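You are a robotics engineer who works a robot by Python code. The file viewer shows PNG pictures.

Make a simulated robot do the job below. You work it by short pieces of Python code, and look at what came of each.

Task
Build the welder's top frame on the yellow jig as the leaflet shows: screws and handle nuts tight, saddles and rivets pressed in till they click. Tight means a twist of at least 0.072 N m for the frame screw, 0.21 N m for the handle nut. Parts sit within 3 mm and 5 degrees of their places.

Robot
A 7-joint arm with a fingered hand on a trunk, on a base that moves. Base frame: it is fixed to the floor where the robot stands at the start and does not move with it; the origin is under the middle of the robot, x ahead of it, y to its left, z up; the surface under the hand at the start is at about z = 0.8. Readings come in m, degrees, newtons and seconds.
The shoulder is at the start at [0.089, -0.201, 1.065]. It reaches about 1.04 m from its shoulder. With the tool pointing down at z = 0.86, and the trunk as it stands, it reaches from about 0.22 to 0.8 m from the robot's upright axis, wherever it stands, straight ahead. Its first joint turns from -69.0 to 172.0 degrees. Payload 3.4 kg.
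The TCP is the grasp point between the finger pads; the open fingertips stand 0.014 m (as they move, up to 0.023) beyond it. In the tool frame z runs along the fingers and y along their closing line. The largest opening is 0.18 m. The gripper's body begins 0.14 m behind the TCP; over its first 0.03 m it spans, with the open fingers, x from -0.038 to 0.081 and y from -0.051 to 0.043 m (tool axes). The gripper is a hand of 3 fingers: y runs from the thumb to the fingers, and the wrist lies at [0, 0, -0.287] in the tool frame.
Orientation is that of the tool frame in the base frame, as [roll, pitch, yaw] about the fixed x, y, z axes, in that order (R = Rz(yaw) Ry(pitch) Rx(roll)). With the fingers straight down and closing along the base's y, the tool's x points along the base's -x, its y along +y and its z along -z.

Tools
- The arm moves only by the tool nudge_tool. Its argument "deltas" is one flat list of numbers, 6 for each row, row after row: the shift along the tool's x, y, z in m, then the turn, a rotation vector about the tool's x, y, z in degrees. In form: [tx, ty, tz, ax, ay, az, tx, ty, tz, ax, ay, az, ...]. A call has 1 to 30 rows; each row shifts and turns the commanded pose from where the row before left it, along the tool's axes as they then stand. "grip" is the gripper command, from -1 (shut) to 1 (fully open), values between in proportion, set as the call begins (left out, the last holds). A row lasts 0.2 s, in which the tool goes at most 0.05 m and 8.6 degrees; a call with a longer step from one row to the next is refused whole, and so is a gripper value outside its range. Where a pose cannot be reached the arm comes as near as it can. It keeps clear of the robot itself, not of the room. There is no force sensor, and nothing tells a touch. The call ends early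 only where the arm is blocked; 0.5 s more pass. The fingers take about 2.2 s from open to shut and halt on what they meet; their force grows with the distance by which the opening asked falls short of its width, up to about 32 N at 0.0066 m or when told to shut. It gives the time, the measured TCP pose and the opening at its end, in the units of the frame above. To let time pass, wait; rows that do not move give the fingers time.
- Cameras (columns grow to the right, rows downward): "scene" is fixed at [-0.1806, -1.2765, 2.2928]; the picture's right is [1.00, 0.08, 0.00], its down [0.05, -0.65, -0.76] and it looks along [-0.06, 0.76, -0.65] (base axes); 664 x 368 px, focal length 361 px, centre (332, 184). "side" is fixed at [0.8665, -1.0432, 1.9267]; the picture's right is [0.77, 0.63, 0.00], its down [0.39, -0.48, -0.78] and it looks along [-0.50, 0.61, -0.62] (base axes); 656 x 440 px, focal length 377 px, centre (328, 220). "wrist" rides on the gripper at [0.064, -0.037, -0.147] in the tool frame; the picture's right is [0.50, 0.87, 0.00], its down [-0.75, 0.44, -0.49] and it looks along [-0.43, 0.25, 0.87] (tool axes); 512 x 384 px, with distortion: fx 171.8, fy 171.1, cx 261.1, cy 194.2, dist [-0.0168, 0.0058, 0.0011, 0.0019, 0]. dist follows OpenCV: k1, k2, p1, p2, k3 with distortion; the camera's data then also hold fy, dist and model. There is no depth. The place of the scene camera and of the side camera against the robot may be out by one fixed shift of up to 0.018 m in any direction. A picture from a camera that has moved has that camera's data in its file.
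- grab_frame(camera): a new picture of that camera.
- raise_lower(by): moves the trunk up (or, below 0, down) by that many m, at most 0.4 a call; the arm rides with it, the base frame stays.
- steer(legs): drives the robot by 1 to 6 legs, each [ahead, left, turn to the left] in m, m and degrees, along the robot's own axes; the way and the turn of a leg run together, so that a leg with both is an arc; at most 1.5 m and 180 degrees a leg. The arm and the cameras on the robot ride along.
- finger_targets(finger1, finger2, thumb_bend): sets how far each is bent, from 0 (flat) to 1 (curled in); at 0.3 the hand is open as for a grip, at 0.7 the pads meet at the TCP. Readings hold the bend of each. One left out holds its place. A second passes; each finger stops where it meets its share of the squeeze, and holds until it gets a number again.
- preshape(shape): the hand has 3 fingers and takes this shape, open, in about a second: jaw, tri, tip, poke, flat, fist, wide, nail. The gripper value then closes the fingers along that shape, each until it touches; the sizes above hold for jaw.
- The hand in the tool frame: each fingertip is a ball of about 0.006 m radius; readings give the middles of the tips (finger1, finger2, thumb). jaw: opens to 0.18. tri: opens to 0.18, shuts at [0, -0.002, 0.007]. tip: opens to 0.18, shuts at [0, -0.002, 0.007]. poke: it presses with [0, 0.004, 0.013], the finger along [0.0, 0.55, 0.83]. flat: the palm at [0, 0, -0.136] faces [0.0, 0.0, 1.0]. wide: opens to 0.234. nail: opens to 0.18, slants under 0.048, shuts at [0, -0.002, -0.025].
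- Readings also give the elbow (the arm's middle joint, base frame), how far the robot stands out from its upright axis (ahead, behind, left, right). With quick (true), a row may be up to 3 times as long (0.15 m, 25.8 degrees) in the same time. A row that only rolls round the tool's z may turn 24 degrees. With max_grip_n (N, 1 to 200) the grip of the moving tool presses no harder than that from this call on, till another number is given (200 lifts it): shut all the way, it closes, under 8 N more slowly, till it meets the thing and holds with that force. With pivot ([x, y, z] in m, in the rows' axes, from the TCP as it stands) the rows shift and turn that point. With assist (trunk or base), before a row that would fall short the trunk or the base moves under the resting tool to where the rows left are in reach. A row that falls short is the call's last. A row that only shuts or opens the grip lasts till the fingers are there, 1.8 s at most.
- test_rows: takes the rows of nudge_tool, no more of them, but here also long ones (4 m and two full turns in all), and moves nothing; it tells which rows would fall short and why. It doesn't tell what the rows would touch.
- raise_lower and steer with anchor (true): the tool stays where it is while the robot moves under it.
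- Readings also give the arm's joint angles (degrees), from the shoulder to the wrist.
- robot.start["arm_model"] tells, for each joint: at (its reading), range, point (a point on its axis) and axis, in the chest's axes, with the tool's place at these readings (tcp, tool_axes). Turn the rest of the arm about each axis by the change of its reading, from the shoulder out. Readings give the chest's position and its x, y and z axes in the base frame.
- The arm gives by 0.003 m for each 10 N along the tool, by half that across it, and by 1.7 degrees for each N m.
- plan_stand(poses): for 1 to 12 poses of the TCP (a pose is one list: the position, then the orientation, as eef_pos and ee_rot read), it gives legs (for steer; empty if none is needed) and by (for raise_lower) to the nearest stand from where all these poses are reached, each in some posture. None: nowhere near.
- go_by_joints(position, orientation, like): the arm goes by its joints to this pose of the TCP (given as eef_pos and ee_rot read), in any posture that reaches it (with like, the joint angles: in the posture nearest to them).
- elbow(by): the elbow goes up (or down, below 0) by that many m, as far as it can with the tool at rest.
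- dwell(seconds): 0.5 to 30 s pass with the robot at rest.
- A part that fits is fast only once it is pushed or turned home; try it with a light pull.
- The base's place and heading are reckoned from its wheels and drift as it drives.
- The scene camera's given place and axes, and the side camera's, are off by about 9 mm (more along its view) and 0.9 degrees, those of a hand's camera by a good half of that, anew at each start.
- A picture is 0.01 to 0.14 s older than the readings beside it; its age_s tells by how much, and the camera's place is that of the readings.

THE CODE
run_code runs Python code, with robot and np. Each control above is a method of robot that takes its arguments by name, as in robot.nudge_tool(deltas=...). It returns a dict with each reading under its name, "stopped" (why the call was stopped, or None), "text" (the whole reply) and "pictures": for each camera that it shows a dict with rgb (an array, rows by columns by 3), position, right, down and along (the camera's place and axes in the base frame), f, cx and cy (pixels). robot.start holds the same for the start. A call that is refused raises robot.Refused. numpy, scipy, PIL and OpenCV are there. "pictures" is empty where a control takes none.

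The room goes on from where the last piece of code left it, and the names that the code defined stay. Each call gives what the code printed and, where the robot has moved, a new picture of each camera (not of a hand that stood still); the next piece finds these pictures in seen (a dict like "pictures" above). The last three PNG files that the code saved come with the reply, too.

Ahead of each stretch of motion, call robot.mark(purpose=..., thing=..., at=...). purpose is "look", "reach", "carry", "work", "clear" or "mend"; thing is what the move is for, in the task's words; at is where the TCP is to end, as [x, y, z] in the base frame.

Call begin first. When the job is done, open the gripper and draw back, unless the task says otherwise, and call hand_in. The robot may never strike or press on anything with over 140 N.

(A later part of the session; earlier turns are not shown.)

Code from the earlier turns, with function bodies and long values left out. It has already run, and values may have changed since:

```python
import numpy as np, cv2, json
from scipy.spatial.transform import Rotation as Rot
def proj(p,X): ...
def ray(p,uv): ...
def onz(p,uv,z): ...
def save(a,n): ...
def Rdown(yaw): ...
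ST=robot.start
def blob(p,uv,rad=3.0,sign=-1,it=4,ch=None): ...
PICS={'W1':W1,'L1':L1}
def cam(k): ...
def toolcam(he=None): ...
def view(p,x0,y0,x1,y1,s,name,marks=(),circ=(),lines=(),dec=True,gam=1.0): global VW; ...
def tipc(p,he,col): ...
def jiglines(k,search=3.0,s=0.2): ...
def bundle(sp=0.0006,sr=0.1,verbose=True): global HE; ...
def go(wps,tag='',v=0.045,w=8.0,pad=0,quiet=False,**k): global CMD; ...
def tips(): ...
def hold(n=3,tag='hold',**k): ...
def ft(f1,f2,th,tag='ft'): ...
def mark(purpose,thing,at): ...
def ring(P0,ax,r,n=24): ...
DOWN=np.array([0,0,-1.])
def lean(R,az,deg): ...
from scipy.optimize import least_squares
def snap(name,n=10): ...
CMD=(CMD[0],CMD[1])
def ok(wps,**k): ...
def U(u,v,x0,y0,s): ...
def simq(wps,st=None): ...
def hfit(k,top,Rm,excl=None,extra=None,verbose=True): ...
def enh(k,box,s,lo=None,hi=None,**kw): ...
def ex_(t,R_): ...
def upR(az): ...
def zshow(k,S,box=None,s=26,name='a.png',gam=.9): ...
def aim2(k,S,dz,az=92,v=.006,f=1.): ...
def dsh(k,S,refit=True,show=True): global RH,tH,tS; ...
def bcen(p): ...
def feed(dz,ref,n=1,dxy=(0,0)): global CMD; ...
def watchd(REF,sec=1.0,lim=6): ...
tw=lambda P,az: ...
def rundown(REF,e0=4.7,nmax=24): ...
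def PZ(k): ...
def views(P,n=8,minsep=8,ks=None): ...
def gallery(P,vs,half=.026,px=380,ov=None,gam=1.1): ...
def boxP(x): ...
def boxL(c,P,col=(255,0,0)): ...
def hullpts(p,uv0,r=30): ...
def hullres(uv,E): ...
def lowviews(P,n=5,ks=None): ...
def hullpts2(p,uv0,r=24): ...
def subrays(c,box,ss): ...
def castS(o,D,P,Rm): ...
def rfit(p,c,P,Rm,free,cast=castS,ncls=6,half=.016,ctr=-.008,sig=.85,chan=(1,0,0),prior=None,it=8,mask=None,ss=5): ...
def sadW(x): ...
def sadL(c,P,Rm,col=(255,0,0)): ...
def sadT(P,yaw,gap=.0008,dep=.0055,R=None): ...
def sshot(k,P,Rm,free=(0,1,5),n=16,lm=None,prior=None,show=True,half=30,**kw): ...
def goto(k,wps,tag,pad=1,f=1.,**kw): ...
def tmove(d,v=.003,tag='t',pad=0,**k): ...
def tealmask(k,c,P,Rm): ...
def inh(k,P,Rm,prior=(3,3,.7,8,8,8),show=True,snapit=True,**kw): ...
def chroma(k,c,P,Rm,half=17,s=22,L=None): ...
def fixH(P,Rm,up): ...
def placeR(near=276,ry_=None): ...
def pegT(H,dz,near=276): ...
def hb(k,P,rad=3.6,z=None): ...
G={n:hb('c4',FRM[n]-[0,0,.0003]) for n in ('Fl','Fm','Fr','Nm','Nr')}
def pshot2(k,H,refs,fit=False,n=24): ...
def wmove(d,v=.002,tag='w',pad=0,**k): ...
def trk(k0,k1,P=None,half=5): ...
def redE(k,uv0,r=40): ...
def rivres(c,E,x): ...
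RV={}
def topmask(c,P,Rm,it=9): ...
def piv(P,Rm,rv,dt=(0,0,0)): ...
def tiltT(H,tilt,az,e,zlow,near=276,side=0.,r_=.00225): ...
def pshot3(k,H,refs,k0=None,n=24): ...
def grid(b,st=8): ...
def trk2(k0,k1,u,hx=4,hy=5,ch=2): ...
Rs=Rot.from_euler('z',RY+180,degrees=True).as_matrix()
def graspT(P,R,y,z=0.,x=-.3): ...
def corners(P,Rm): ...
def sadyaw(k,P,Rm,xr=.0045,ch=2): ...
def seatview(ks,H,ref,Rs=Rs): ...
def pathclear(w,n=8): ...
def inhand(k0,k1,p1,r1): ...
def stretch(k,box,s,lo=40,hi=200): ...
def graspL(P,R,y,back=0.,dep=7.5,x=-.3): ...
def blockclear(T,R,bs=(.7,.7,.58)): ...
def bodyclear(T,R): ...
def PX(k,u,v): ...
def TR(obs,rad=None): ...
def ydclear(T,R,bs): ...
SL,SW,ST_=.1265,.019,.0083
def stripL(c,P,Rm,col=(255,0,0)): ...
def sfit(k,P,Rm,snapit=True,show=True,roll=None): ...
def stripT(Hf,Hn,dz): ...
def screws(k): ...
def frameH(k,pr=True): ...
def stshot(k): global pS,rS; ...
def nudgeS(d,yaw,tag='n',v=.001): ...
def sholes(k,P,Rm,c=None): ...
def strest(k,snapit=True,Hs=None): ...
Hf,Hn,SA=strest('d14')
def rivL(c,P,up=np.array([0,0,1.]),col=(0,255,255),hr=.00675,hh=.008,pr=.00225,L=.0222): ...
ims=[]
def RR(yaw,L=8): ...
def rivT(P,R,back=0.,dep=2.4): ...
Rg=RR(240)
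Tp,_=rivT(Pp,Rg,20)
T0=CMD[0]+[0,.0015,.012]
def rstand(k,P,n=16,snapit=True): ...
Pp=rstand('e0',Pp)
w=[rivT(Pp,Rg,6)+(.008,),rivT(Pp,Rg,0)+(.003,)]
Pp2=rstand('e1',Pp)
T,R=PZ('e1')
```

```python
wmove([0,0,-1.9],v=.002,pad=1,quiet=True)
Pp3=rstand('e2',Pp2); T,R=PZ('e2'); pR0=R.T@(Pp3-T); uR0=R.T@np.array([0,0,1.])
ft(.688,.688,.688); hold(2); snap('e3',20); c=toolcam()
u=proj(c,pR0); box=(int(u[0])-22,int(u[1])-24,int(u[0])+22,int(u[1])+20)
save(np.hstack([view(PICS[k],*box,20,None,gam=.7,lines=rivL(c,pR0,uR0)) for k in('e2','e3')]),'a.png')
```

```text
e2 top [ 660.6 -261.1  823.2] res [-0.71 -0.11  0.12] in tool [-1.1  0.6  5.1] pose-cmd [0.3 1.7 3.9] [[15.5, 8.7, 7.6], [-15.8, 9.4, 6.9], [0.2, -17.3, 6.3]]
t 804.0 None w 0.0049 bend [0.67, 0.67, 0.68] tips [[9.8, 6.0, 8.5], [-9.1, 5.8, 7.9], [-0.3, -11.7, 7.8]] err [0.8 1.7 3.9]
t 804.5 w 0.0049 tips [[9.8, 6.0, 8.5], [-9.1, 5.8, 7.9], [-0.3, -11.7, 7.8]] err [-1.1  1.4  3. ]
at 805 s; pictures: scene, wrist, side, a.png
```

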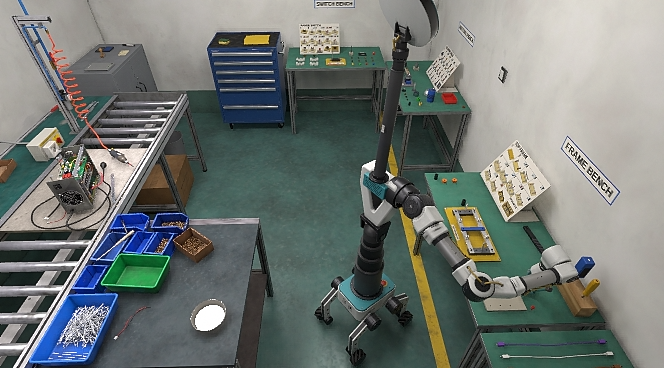

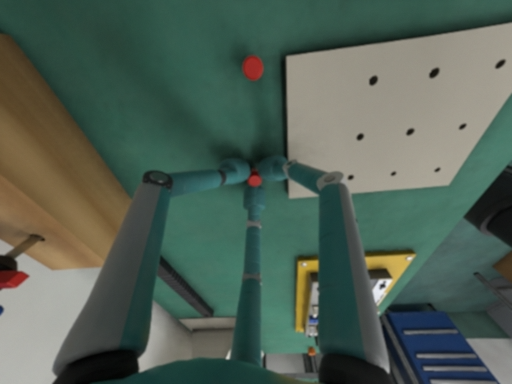

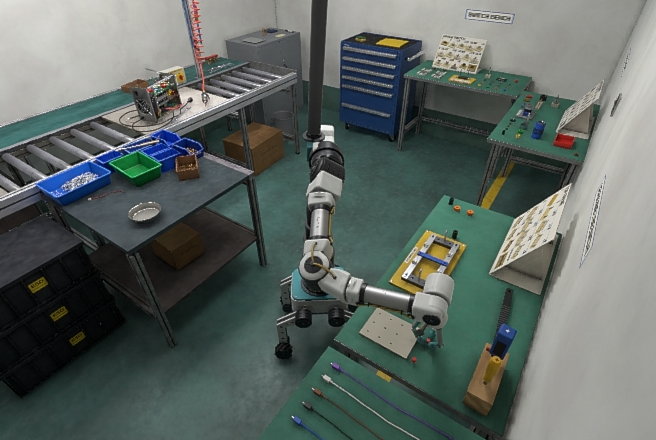

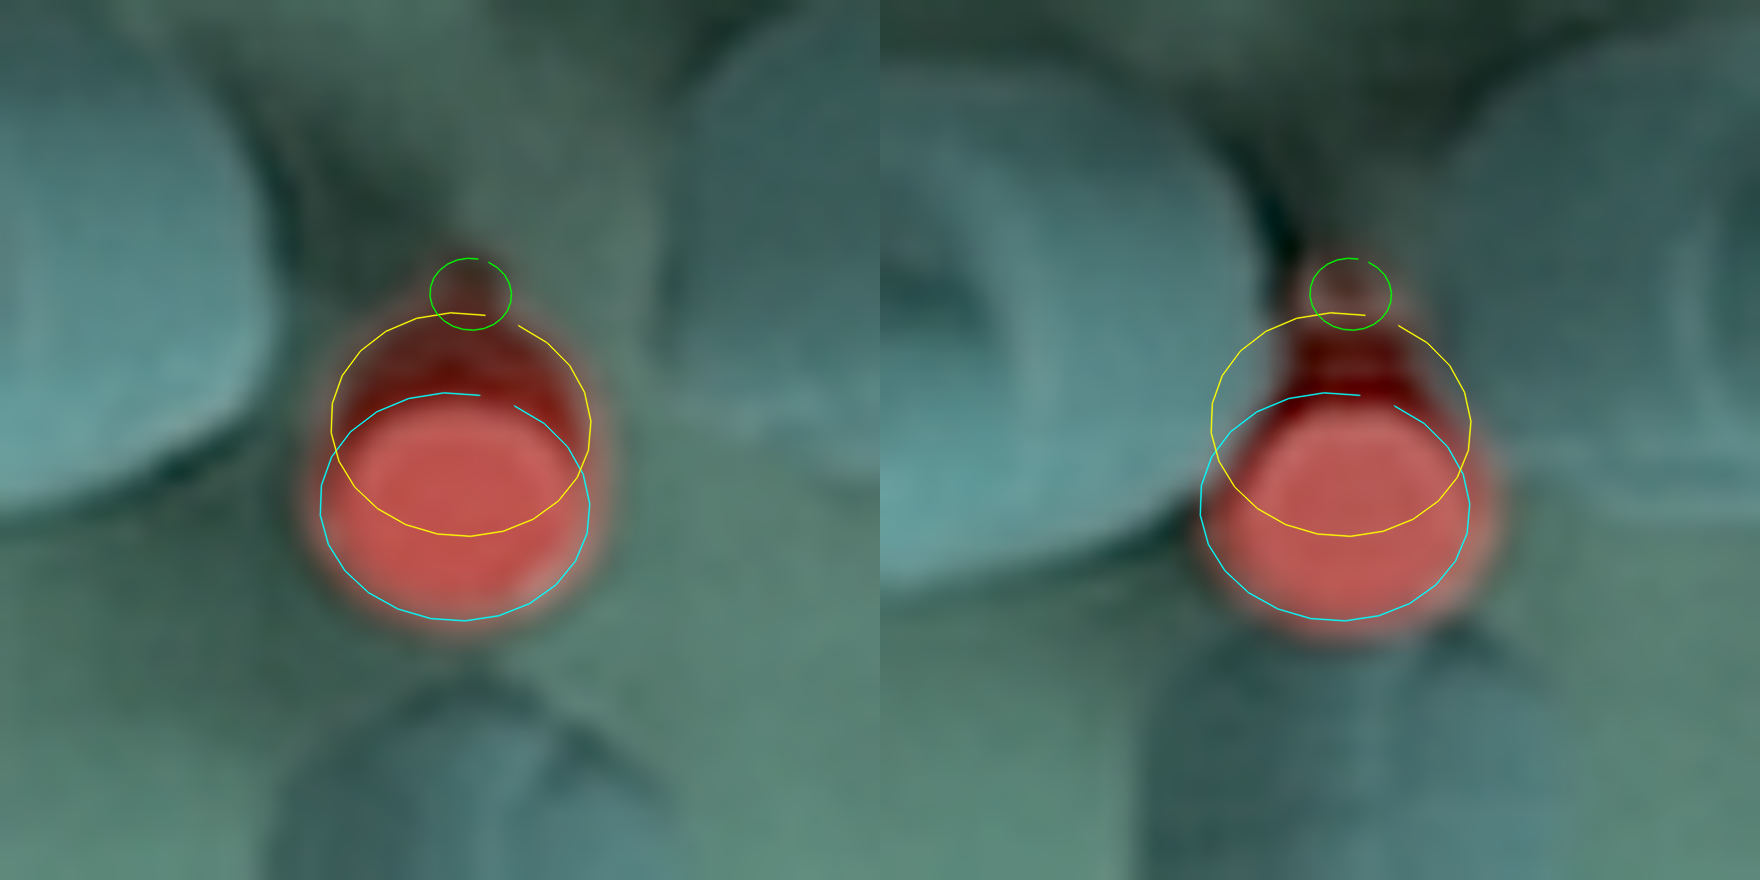

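```python
c=toolcam(); RLEN=.0222
def shiftpx(P,duv):  # move a tool-frame point across the view, keeping its height along the rivet's axis
    d=ray(c,proj(c,P)+np.array(duv)); t=((P-c['position'])@uR0)/(d@uR0); return c['position']+d*t
pR=shiftpx(pR0,(.5,.5)); tR=shiftpx(pR0-uR0*RLEN,(-.2,0)); uR=(pR-tR)/np.linalg.norm(pR-tR); print(np.degrees(np.arccos(uR@uR0)),np.round(tR*1e3,1))
def pinT(H,dz,yaw=240,tilt=0,az=0):
    R=RR(yaw); v=R@uR; Q=Rot.from_rotvec(np.cross(v,[0,0,1])).as_matrix(); R=Q@R
    if tilt: R=lean(R,az,tilt)
    return H+[0,0,dz*1e-3]-R@tR,R
Tn,Rn=pinT(SA[0],10); Tn=Tn-[.0003,.0015,.001]
w=[(CMD[0]+[0,0,.012],CMD[1],.006),(CMD[0]+[-.003,0.015,.05],CMD[1],.025),(np.array([.59,-.02,.905]),Rn),(Tn+[.03,-.008,.026],Rn),(Tn+[0,0,.008],Rn,.02),(Tn,Rn,.008)]
print(ok(w),pathclear(w),Tn)
mark('carry','red rivet',Tn); go(w,'toNm',pad=1)
def rshot(k,H,name='a.png',half=22):
    snap(k,24); jiglines(k); bundle(verbose=False); Hf,Hn=frameH(k); T,R=PZ(k); cc=cam(k); Hr=Hn if np.linalg.norm(H-Hn)<.03 else Hf
    tp=T+R@tR; print(k,'pin minus rail hole',np.round((tp-Hr)*1e3,2),'lean',np.round(np.degrees((R@uR)[:2]),1),'pose-cmd',np.round((T-CMD[0])*1e3,1),tips())
    u=proj(c,pR); box=(int(u[0])-half,int(u[1])-half-6,int(u[0])+half,int(u[1])+half-6)
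    save(np.hstack([view(PICS[k],*box,440/half,None,gam=.7,lines=rivL(c,pR,uR)+[(proj(cc,ring(Hr+[0,0,ST_],DOWN,.003)),(255,0,255))]),view(PICS[k],*box,440/half,None,gam=.7)]),name); return Hr
Hr=rshot('e4',SA[0])
```

```text
2.375742936642928 [ 1.4 -1.1 27.1]
True 61.7 [0.43693885 0.07505986 0.87454703]
t 808.4 pos [438.1  77.7 875.5] w 0.0045 q [-38 117  25 120 -79  54 114] err [1.1 2.7 1. ] [-0.2  -0.34  0.2 ]
e4 ['NL', 'FL'] shift [ 0.2  -0.48] turn 0.20 res [[-0.1, 0.0], [0.1, -0.0]]
e4 pin minus rail hole [-0.93  0.99 17.4 ] lean [-0.2  0.1] pose-cmd [-0.   1.9  0.1] [[11.1, 6.4, 8.4], [-9.1, 5.8, 7.9], [0.4, -10.9, 7.4]]
at 808 s; pictures: scene, wrist, side, a.png
```

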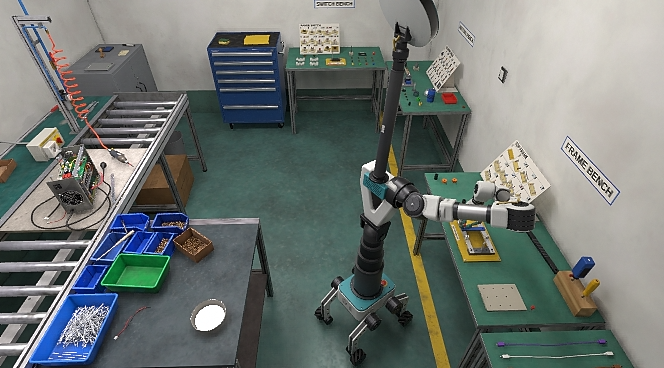

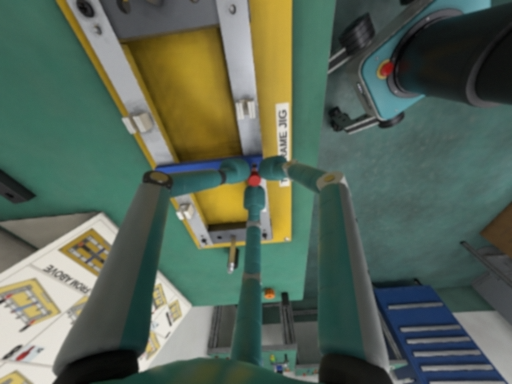

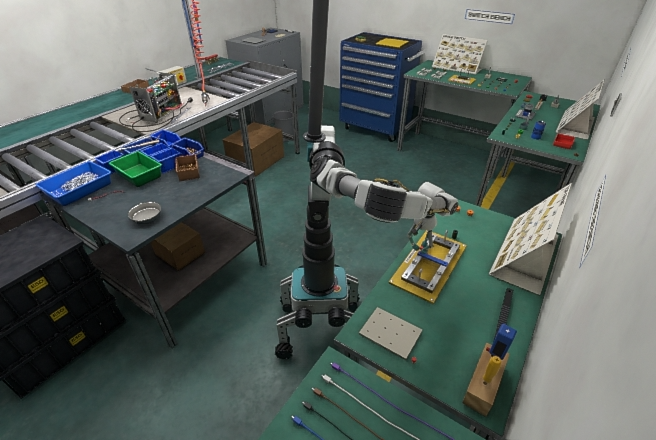

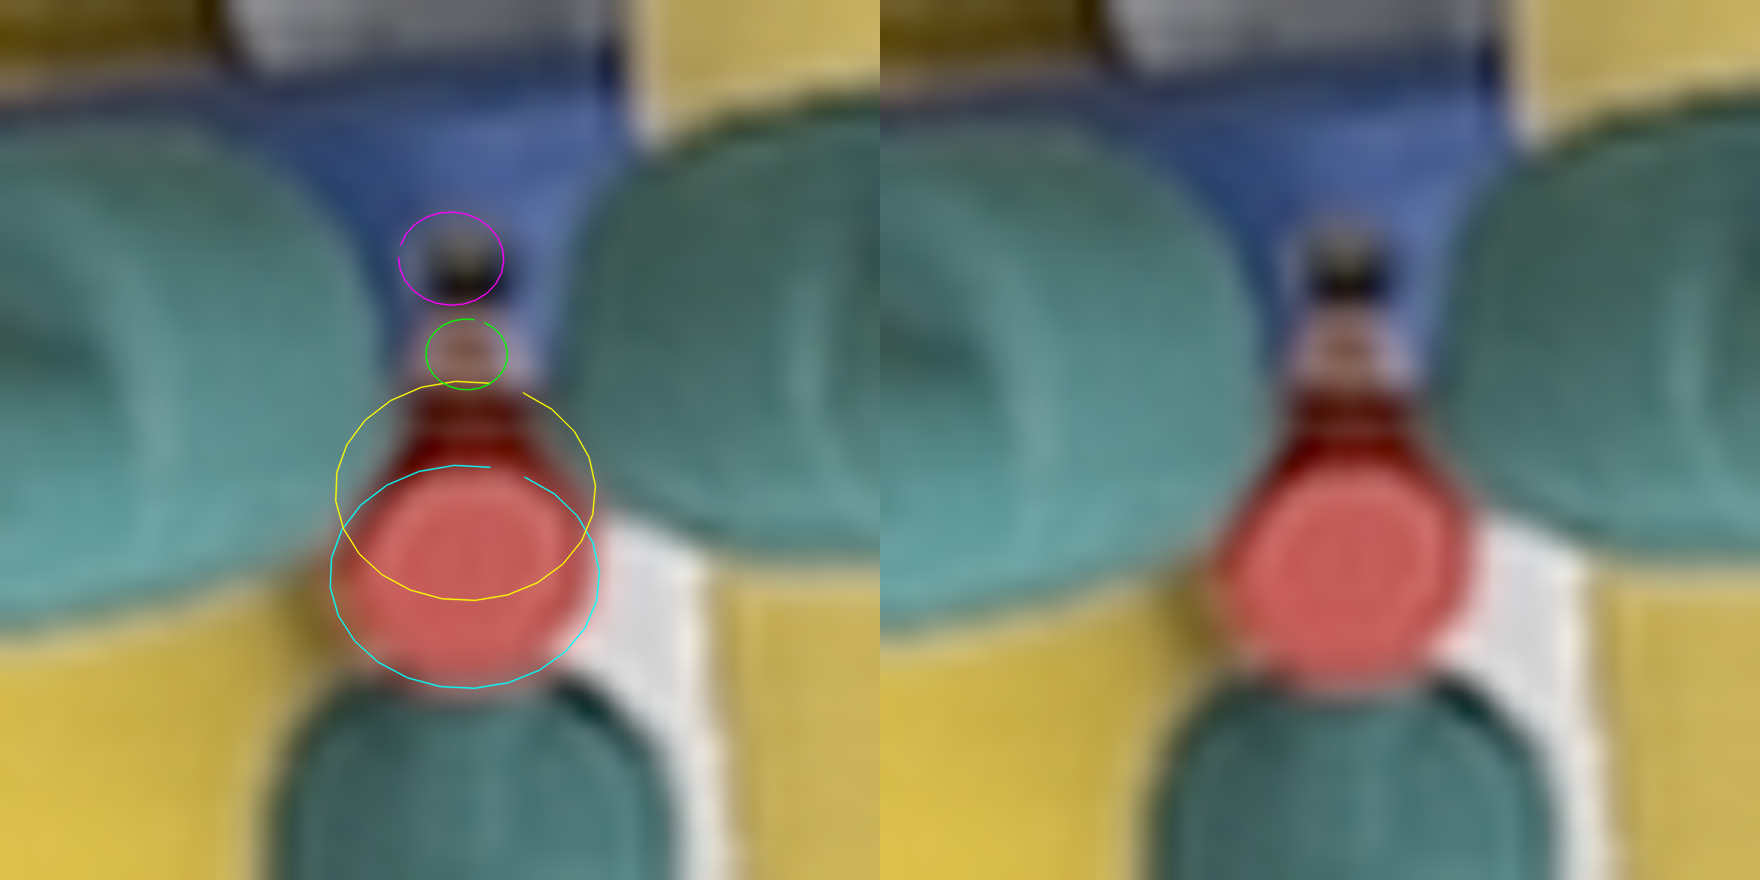

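```python
u=proj(c,pR); bx=(int(u[0])-22,int(u[1])-28); cc=cam('e4'); uh=U(465,260,*bx,20)
Hs=onz(cc,uh,.8385); T,R=PZ('e4'); print(Hs,SA[0],np.round((T+R@tR-Hs)*1e3,2), onz(cc,blob(PICS['e4'],uh,3.0,-1,ch=[0,0,1]),.8385))
for n_,P0 in(('Nr',Hn+(G['Nr']-G['Nm'])),('Fr',Hf+G['Fr']-G['Fm'])):
    P,Rm,o=rfit(PICS['e4'],cc,P0+[0,0,.0166],Rs,(0,1,5)); print(n_,np.round((P-P0)*1e3,2),round(o['x'][5],1),round(o['rms'],1))
    P,Rm,o=rfit(PICS['d14'],cam('d14'),P0+[0,0,.0166],Rs,(0,1,5)); print(' d14',np.round((P-P0)*1e3,2),round(o['x'][5],1),round(o['rms'],1))
view(PICS['e4'],100,60,330,250,8,'a.png',lines=stripL(cc,(SA[0]+SA[1])/2,Rot.from_euler('z',np.arctan2(*(SA[1]-SA[0])[1::-1])).as_matrix())+sum([sadL(cc,G[n_]+[-.0005,.0004,.0166],Rs) for n_ in('Nr','Fr','Fl')],[]));
```

```text
[0.43648415 0.07869642 0.8385    ] [0.43661234 0.07925942 0.8385    ] [-0.12  0.89  9.1 ] [0.43666234 0.08027929 0.8385    ]
Nr [ 0.1   0.43 16.6 ] -0.1 21.0
 d14 [-0.02  0.39 16.6 ] -0.1 17.9
Fr [ 0.38  0.22 16.6 ] 0.2 15.4
 d14 [ 1.04  0.38 16.6 ] 0.2 28.4
at 808 s; pictures: a.png
```

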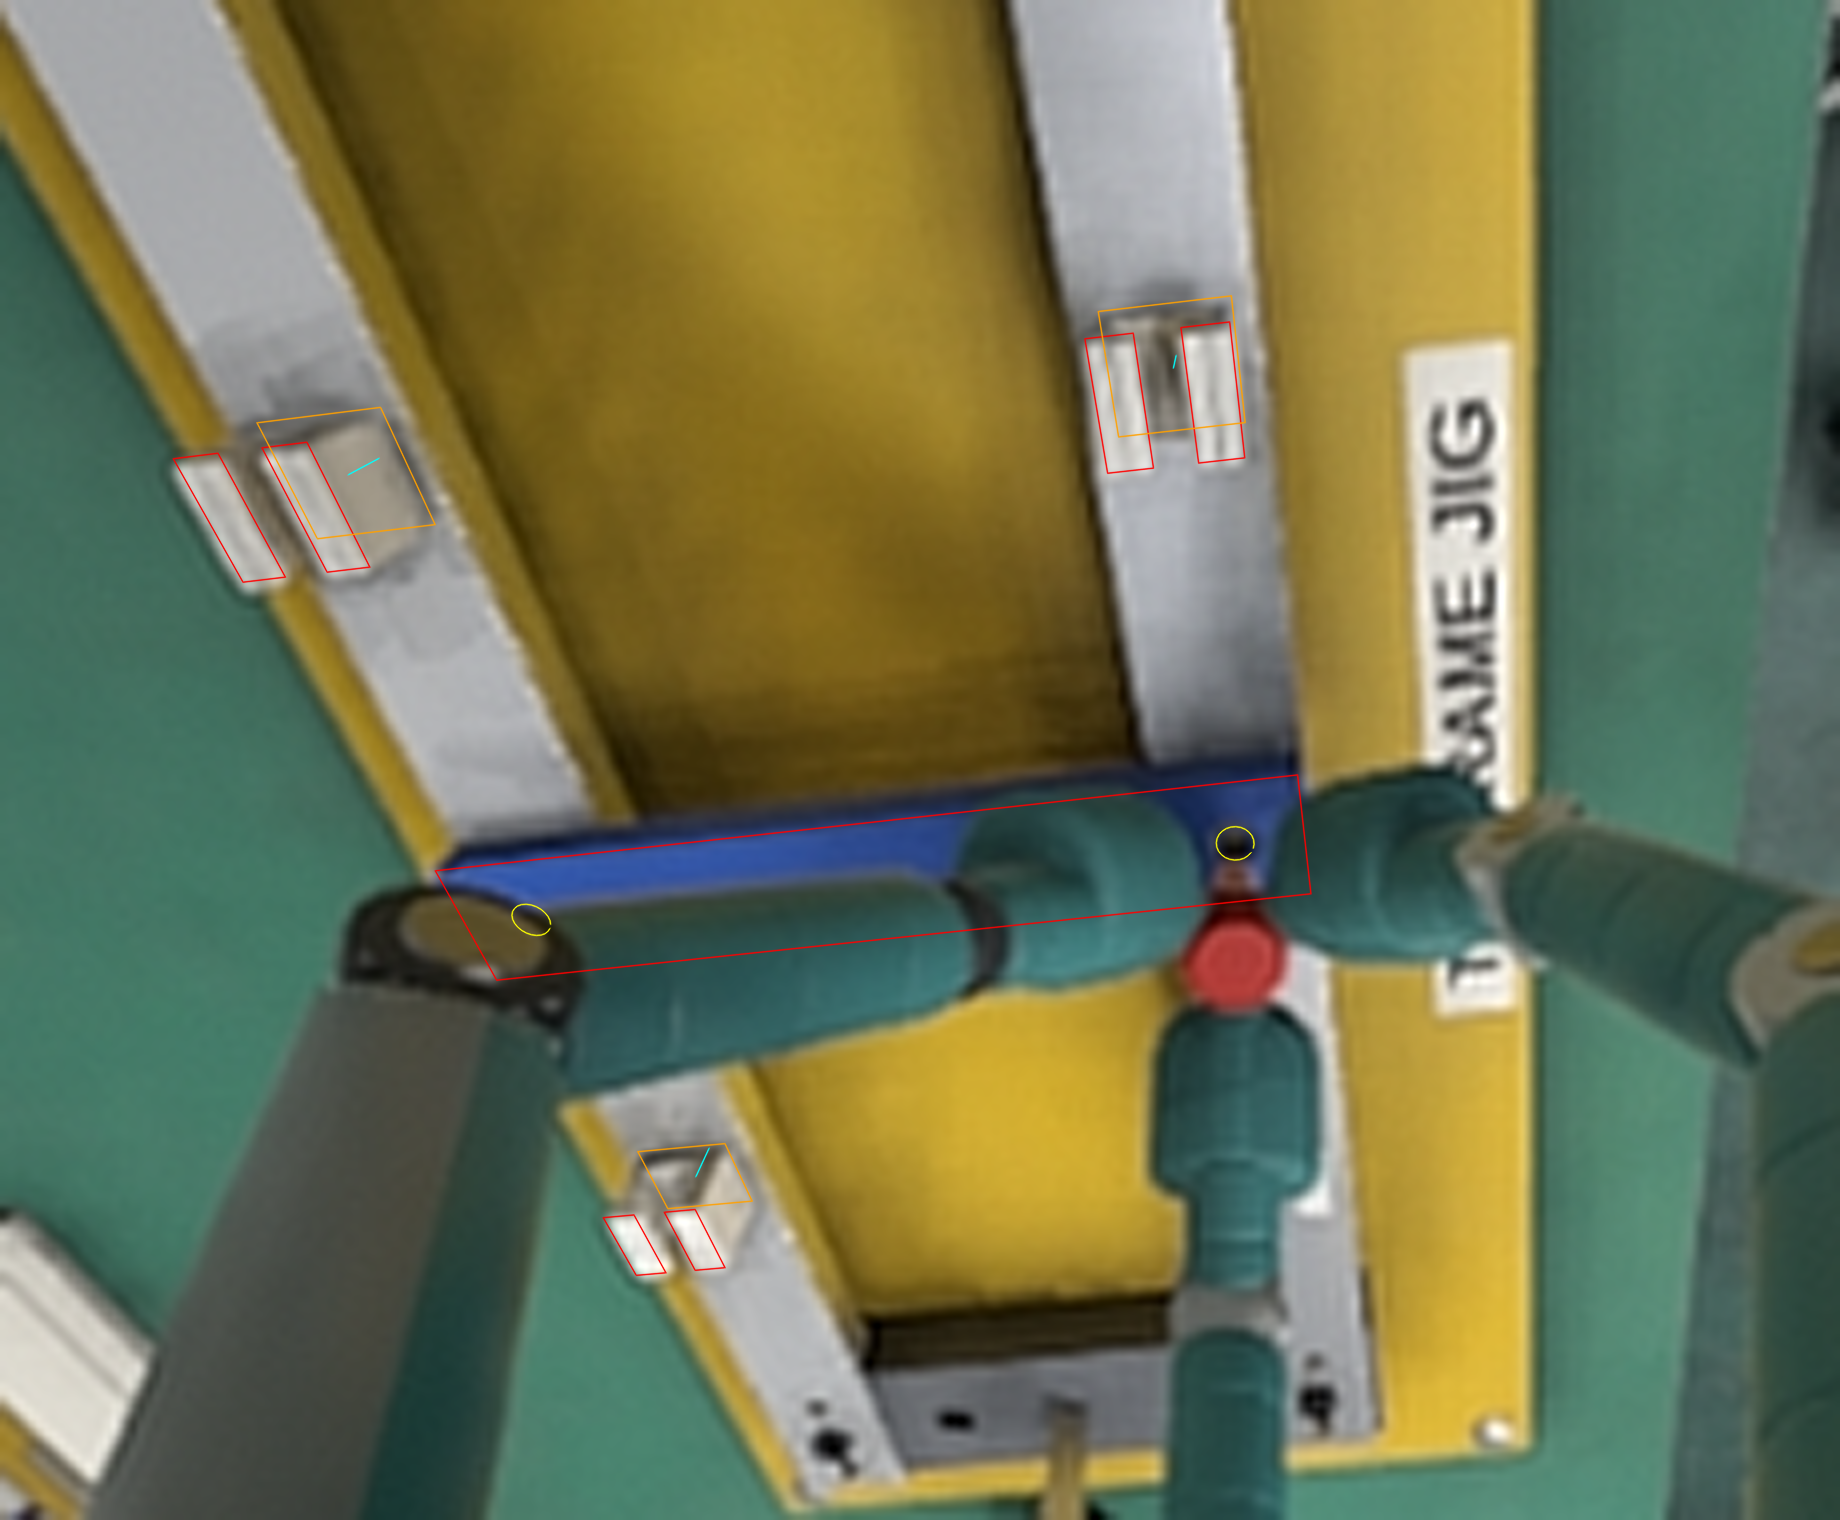

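```python
Ht=np.array([.43655,.07905,.8385])
def rshot(k,H,name='a.png',half=22):
    snap(k,24); jiglines(k); bundle(verbose=False); T,R=PZ(k); cc=cam(k); ref='Nr' if H[0]<.48 else 'Fr'
    P0=G[ref]+[-.0004,.0009,.0166]; P,Rm,o=rfit(PICS[k],cc,P0,Rs,(0,1,5))
    tp=T+R@tR; print(k,'t',ST['time'],'pin minus hole',np.round((tp-H)*1e3,2),'lean',np.round(np.degrees((R@uR)[:2]),1),'pose-cmd',np.round((T-CMD[0])*1e3,1),'saddle',np.round((P-P0)[:2]*1e3,2),tips())
    u=proj(c,pR); box=(int(u[0])-half,int(u[1])-half-6,int(u[0])+half,int(u[1])+half-6)
    SLn=stripL(cc,(SA[0]+SA[1])/2,Rot.from_euler('z',np.arctan2(*(SA[1]-SA[0])[1::-1])).as_matrix())[:1]
    save(np.hstack([view(PICS[k],*box,440/half,None,gam=.7,lines=rivL(c,pR,uR)+SLn+[(proj(cc,ring(H,DOWN,.003)),(255,0,255))]),view(PICS[k],*box,440/half,None,gam=.7)]),name)
w=[pinT(Ht,1.5)+(.003,)]; mark('carry','red rivet',w[0][0]); goto('e4',w,'low',pad=1); rshot('e5',Ht)
```

```text
t 809.4 pos [435.8  76.3 868.1] w 0.0045 q [-39 118  24 120 -80  53 115] err [-1.4  1.9  1.2] [-0.33 -0.34 -0.35]
e5 t 809.4 pin minus hole [-0.52 -0.58  1.61] lean [-0.1  0.2] pose-cmd [-0.6  1.4  0.2] saddle [-0.05 -0.44] [[11.1, 6.4, 8.4], [-9.1, 5.8, 7.9], [0.4, -10.9, 7.4]]
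at 809 s; pictures: scene, wrist, side, a.png
```

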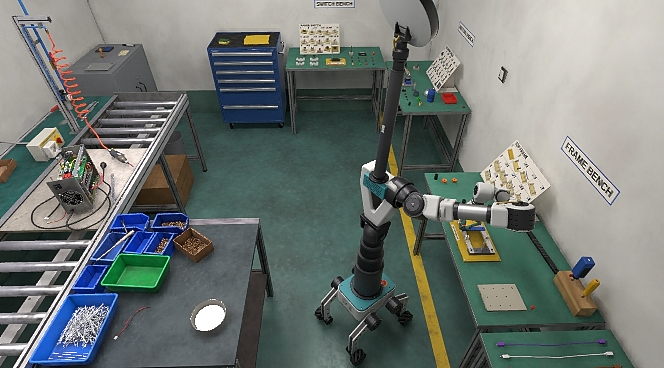

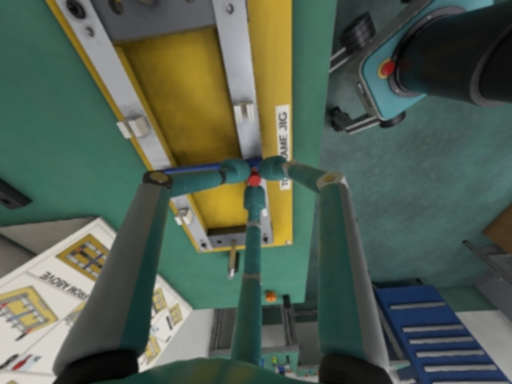

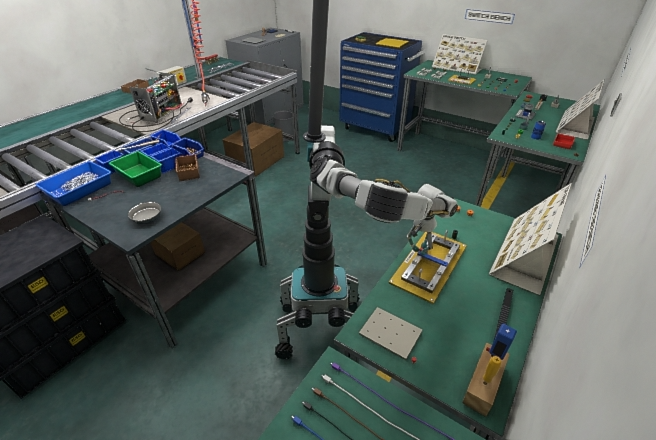

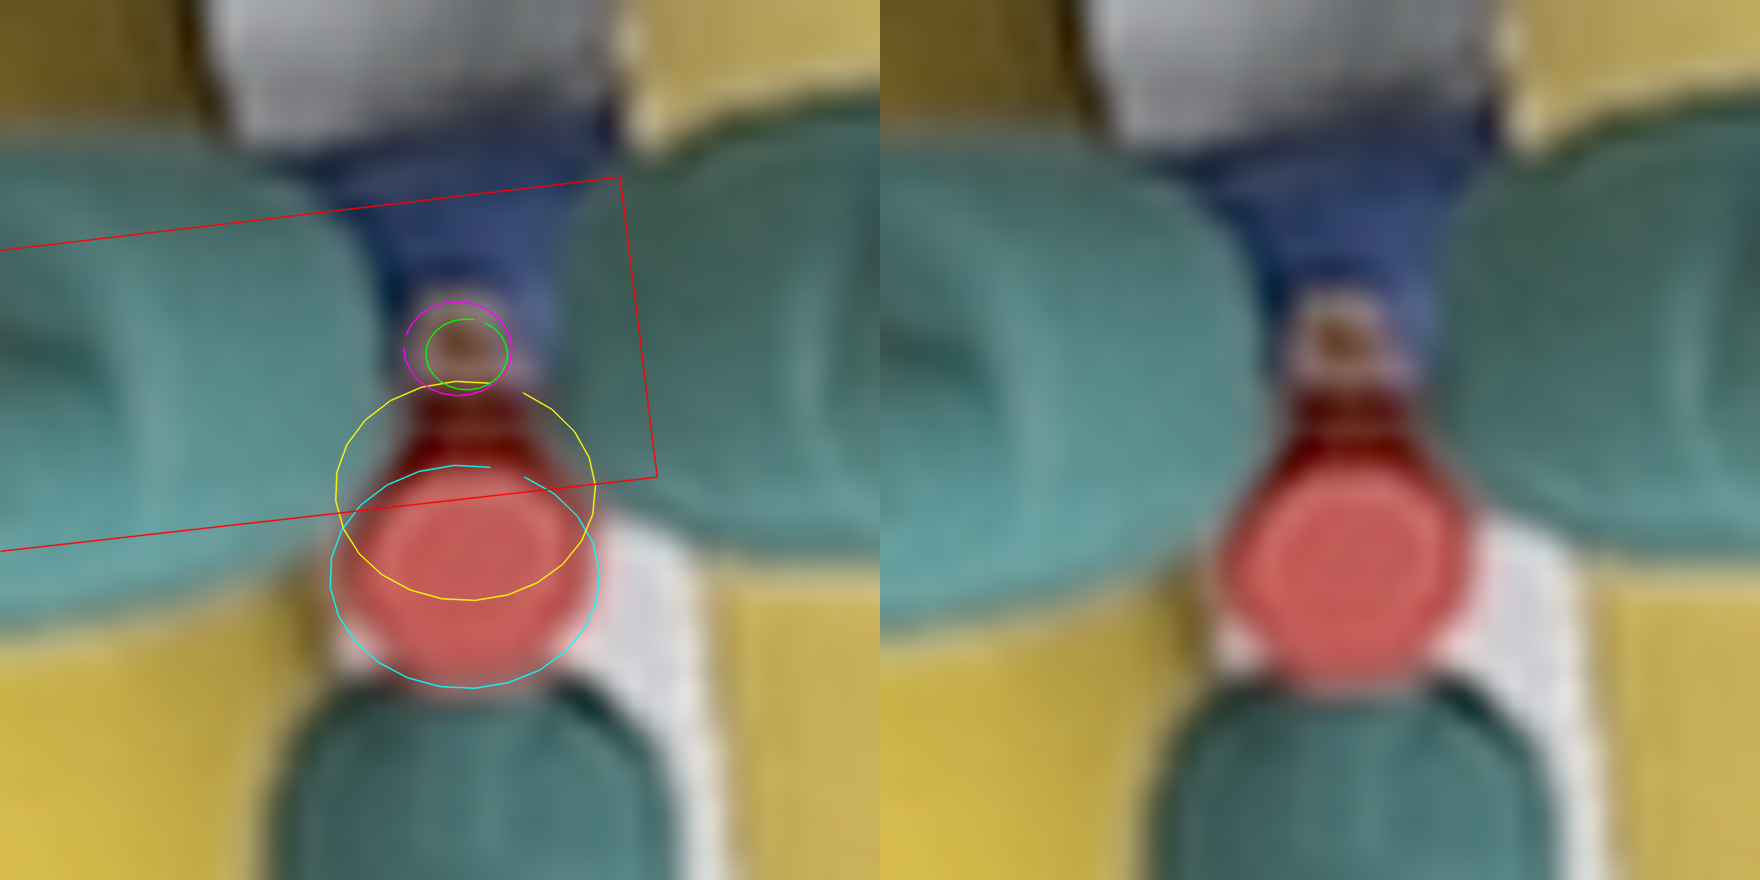

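```python
Ht=Ht+[0,-.0003,0]
w=[pinT(Ht,.8)+(.001,),pinT(Ht,-3)+(.0012,)]; mark('carry','red rivet',w[-1][0]); goto('e5',w,'in',pad=1); rshot('e6',Ht)
def rtrk(a,b): return trk2(a,b,proj(c,pR),5,5,ch=0)
print(rtrk('e5','e6'))
```

```text
t 811.4 pos [438.7  77.8 863.6] w 0.0041 q [-40 117  24 120 -80  52 114] err [0.9 3.2 1.3] [ 0.09 -0.2  -0.03]
e6 t 811.4 pin minus hole [ 0.64  1.36 -2.36] lean [ 0.1 -0.3] pose-cmd [0.1 2.6 0.9] saddle [0.15 0.14] [[10.2, 5.4, 7.3], [-9.1, 5.6, 6.9], [0.2, -11.5, 7.1]]
[-1.67 -1.04]
at 811 s; pictures: scene, wrist, side, a.png
```

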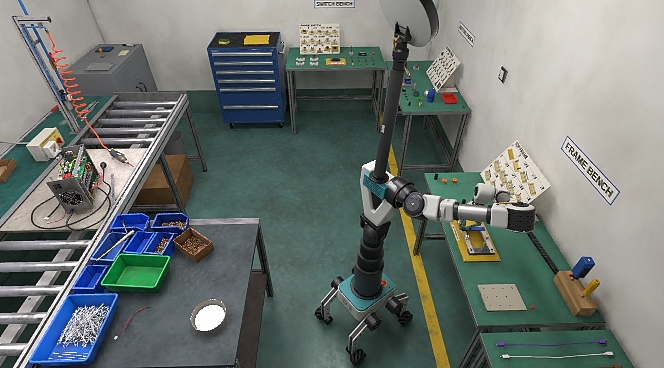

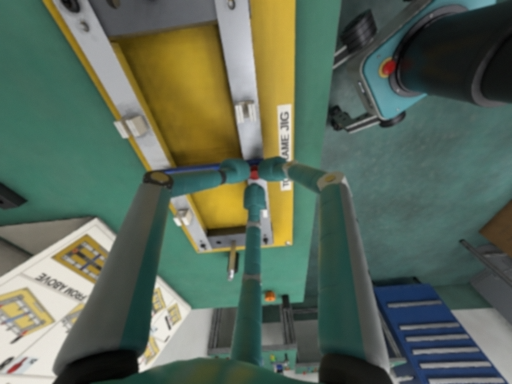

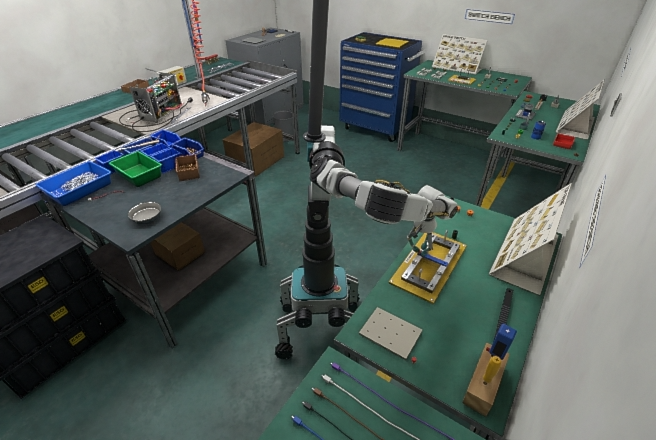

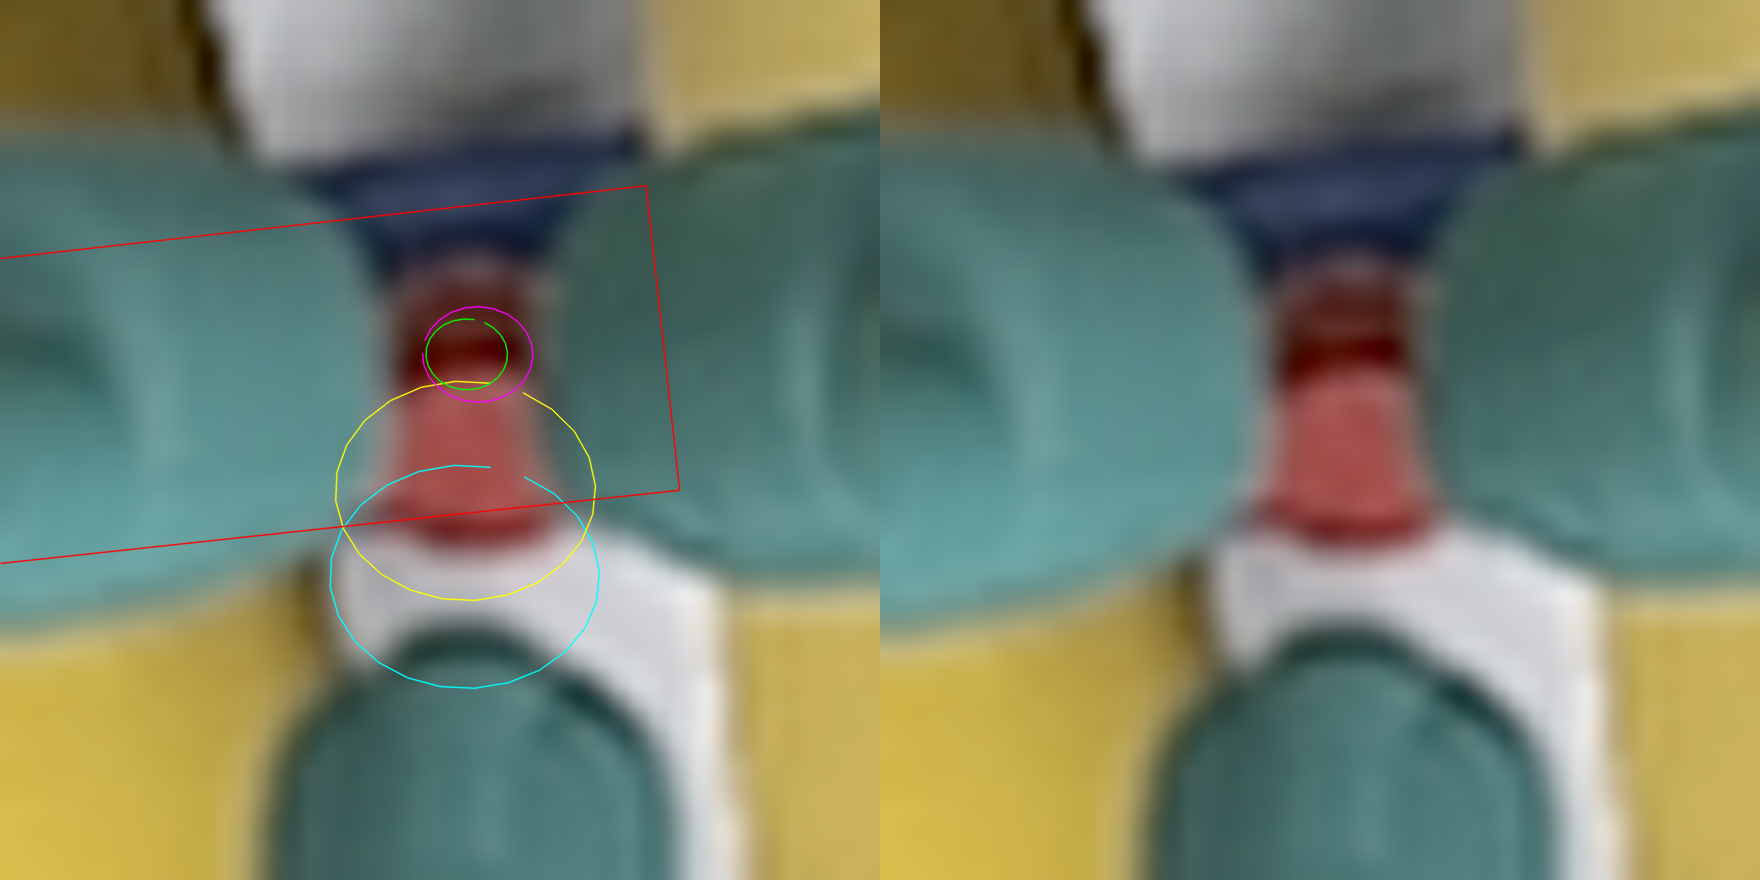

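```python
cc=cam('e6'); u=proj(c,pR); box=(int(u[0])-22,int(u[1])-28,int(u[0])+22,int(u[1])+16)
Rw=Rot.from_euler('z',np.arctan2(*(SA[1]-SA[0])[1::-1])).as_matrix()
a=np.hstack([view(PICS['e6'],*box,14,None,gam=.7,lines=rivL(cc,Hn*[1,1,0]+[0,0,.8465+dz])[:2]) for dz in(0,.002,.0036)])
b=view(PICS['e6'],140,130,290,200,12.3,None,gam=.8,lines=stripL(cc,(SA[0]+SA[1])/2,Rw))
b=cv2.resize(b,(a.shape[1],b.shape[0])); save(np.vstack([a,b]),'a.png'); print(Hn)
```

```text
[0.43652067 0.0789308  0.8302    ]
at 811 s; pictures: a.png
```

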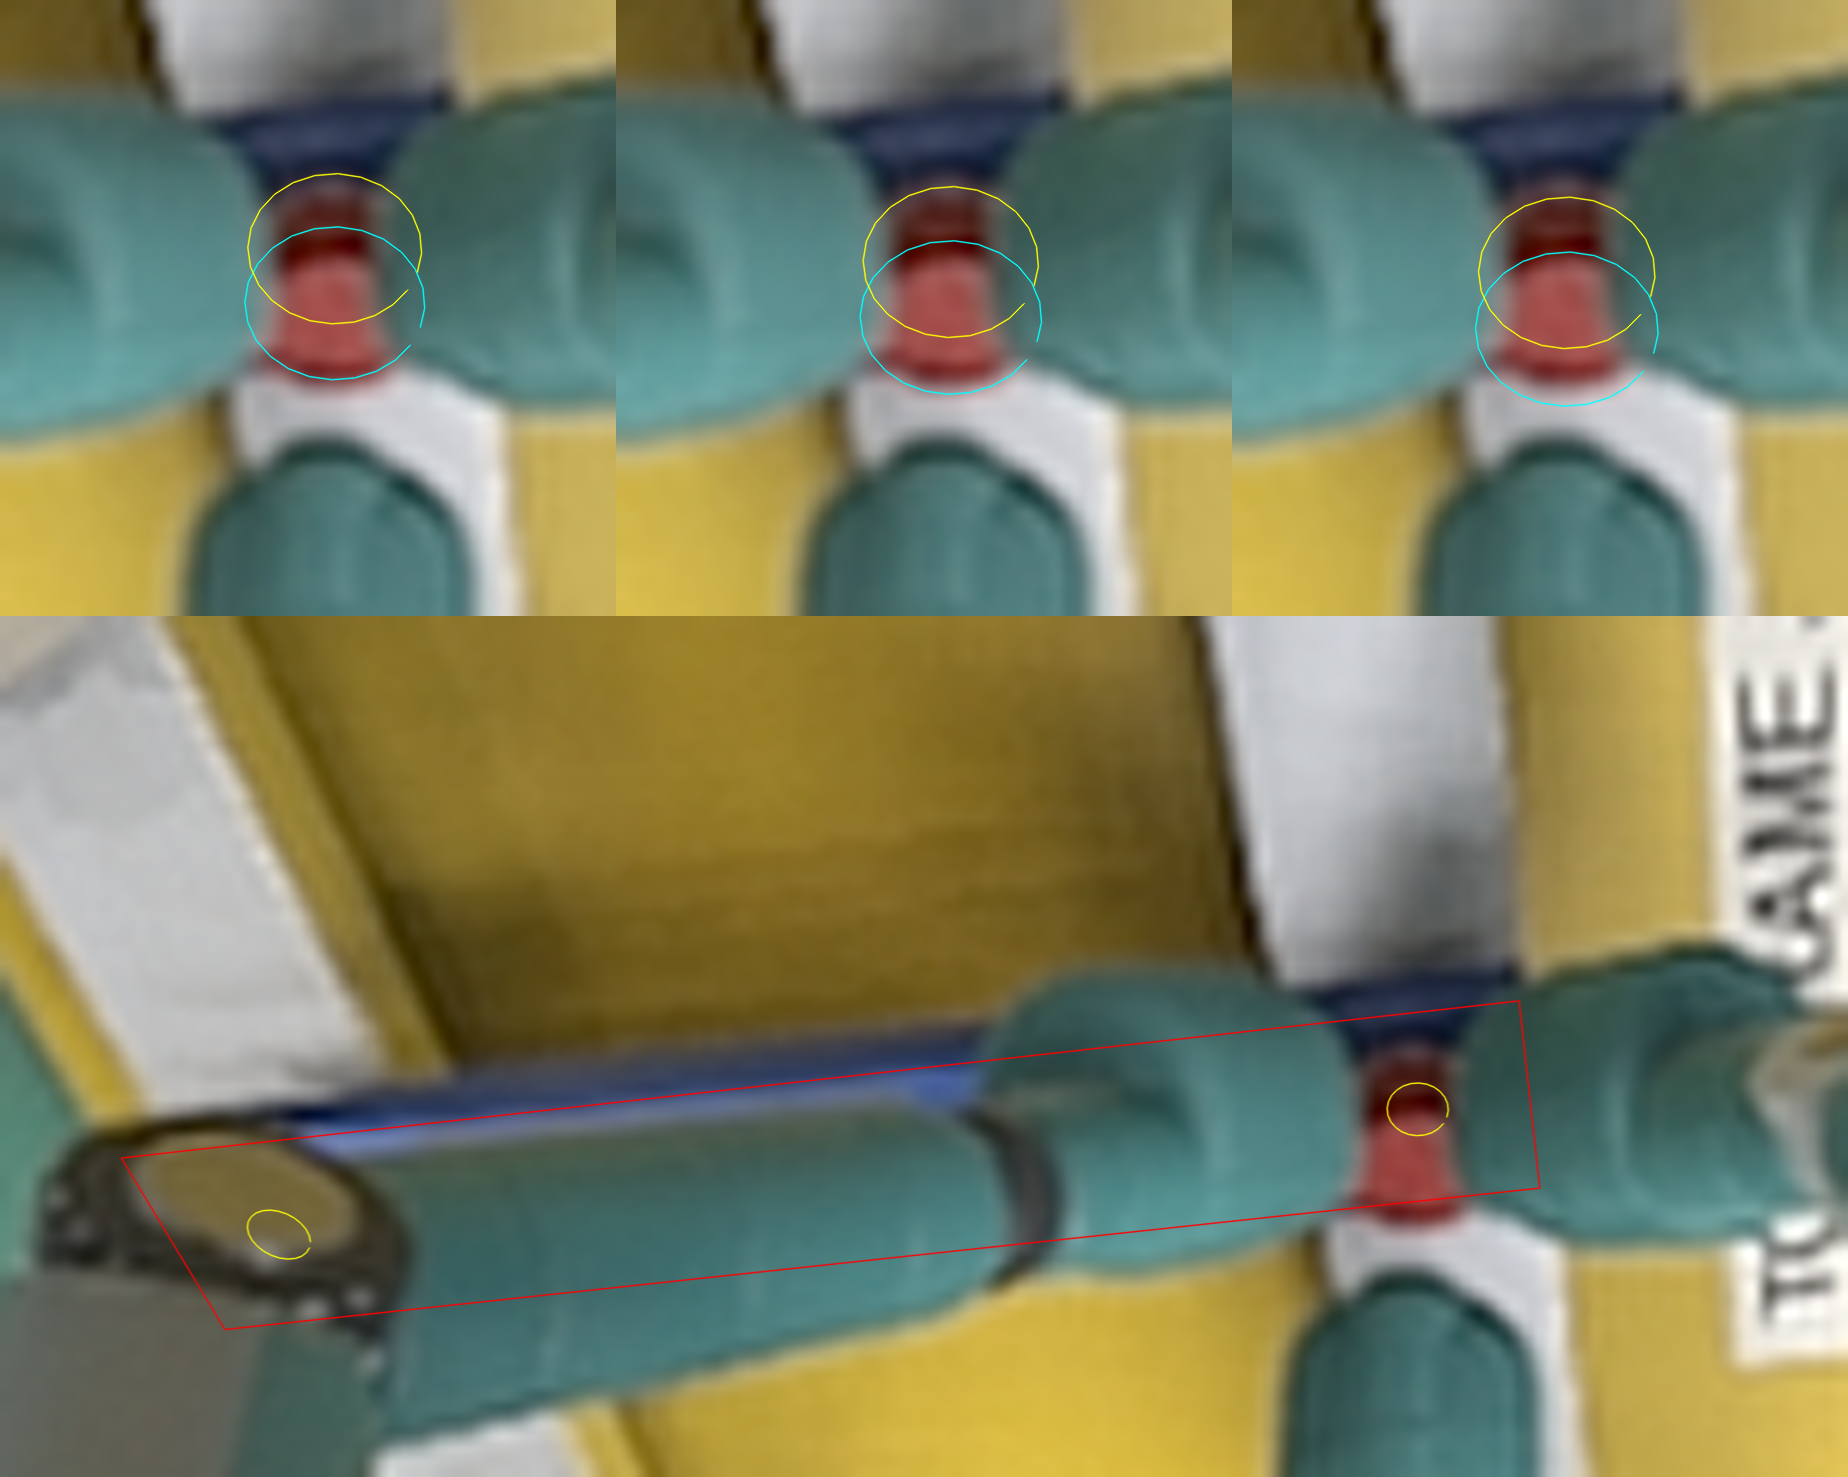

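```python
mark('work','red rivet',[Hn[0],Hn[1],.854]); wmove([0,0,1.5],v=.002,quiet=True) if False else None
ft(.705,.705,.705)
Rv=Rdown(240); offr=np.array([.1,2.0,.6])*1e-3; Tc=np.array([Hn[0],Hn[1],.8599])-Rv@[0,0,0]
w=[(Tc+[0,0,.003]-offr,Rv,.003,4),(Tc-[0,0,.002]-offr,Rv,.0015)]
go(w,'press',pad=1)
def hshot(k,H,half=22):
    snap(k,24); jiglines(k); bundle(verbose=False); T,R=PZ(k); cc=cam(k); ref='Nr' if H[0]<.48 else 'Fr'
    P0=G[ref]+[-.0004,.0009,.0166]; P,Rm,o=rfit(PICS[k],cc,P0,Rs,(0,1,5))
    print(k,'t',ST['time'],'TCP-hole',np.round((T-H*[1,1,0])*1e3,2),'pose-cmd',np.round((T-CMD[0])*1e3,1),'saddle',np.round((P-P0)[:2]*1e3,2),tips())
    top=H*[1,1,0]+[0,0,.8465]; u=proj(cc,top); box=(int(u[0])-half,int(u[1])-half,int(u[0])+half,int(u[1])+half)
    SLn=stripL(cc,(SA[0]+SA[1])/2,Rw)[:1]
    save(np.hstack([view(PICS[k],*box,440/half,None,gam=.7,lines=rivL(cc,top)[:2]+SLn),view(PICS[k],*box,440/half,None,gam=.7)]),'a.png')
hshot('e7',Hn)
```

```text
t 812.8 None w 0.0 bend [0.7, 0.7, 0.7] tips [[6.2, 2.8, 8.4], [-6.4, 4.7, 8.5], [-0.8, -5.9, 7.2]] err [0.7 3.3 1.7]
t 814.6 pos [436.5  79.5 862.6] w 0.0 q [-44 129  28 117 -77  56 120] err [0.1 2.6 5.3] [-0.22 -0.26  0.01]
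e7 t 814.6 TCP-hole [-7.2000e-01  7.6000e-01  8.6175e+02] pose-cmd [-0.6  2.8  4.5] saddle [0.34 0.12] [[7.1, 2.9, 6.7], [-5.4, 3.5, 6.4], [0.2, -7.8, 7.0]]
at 815 s; pictures: scene, wrist, side, a.png
```

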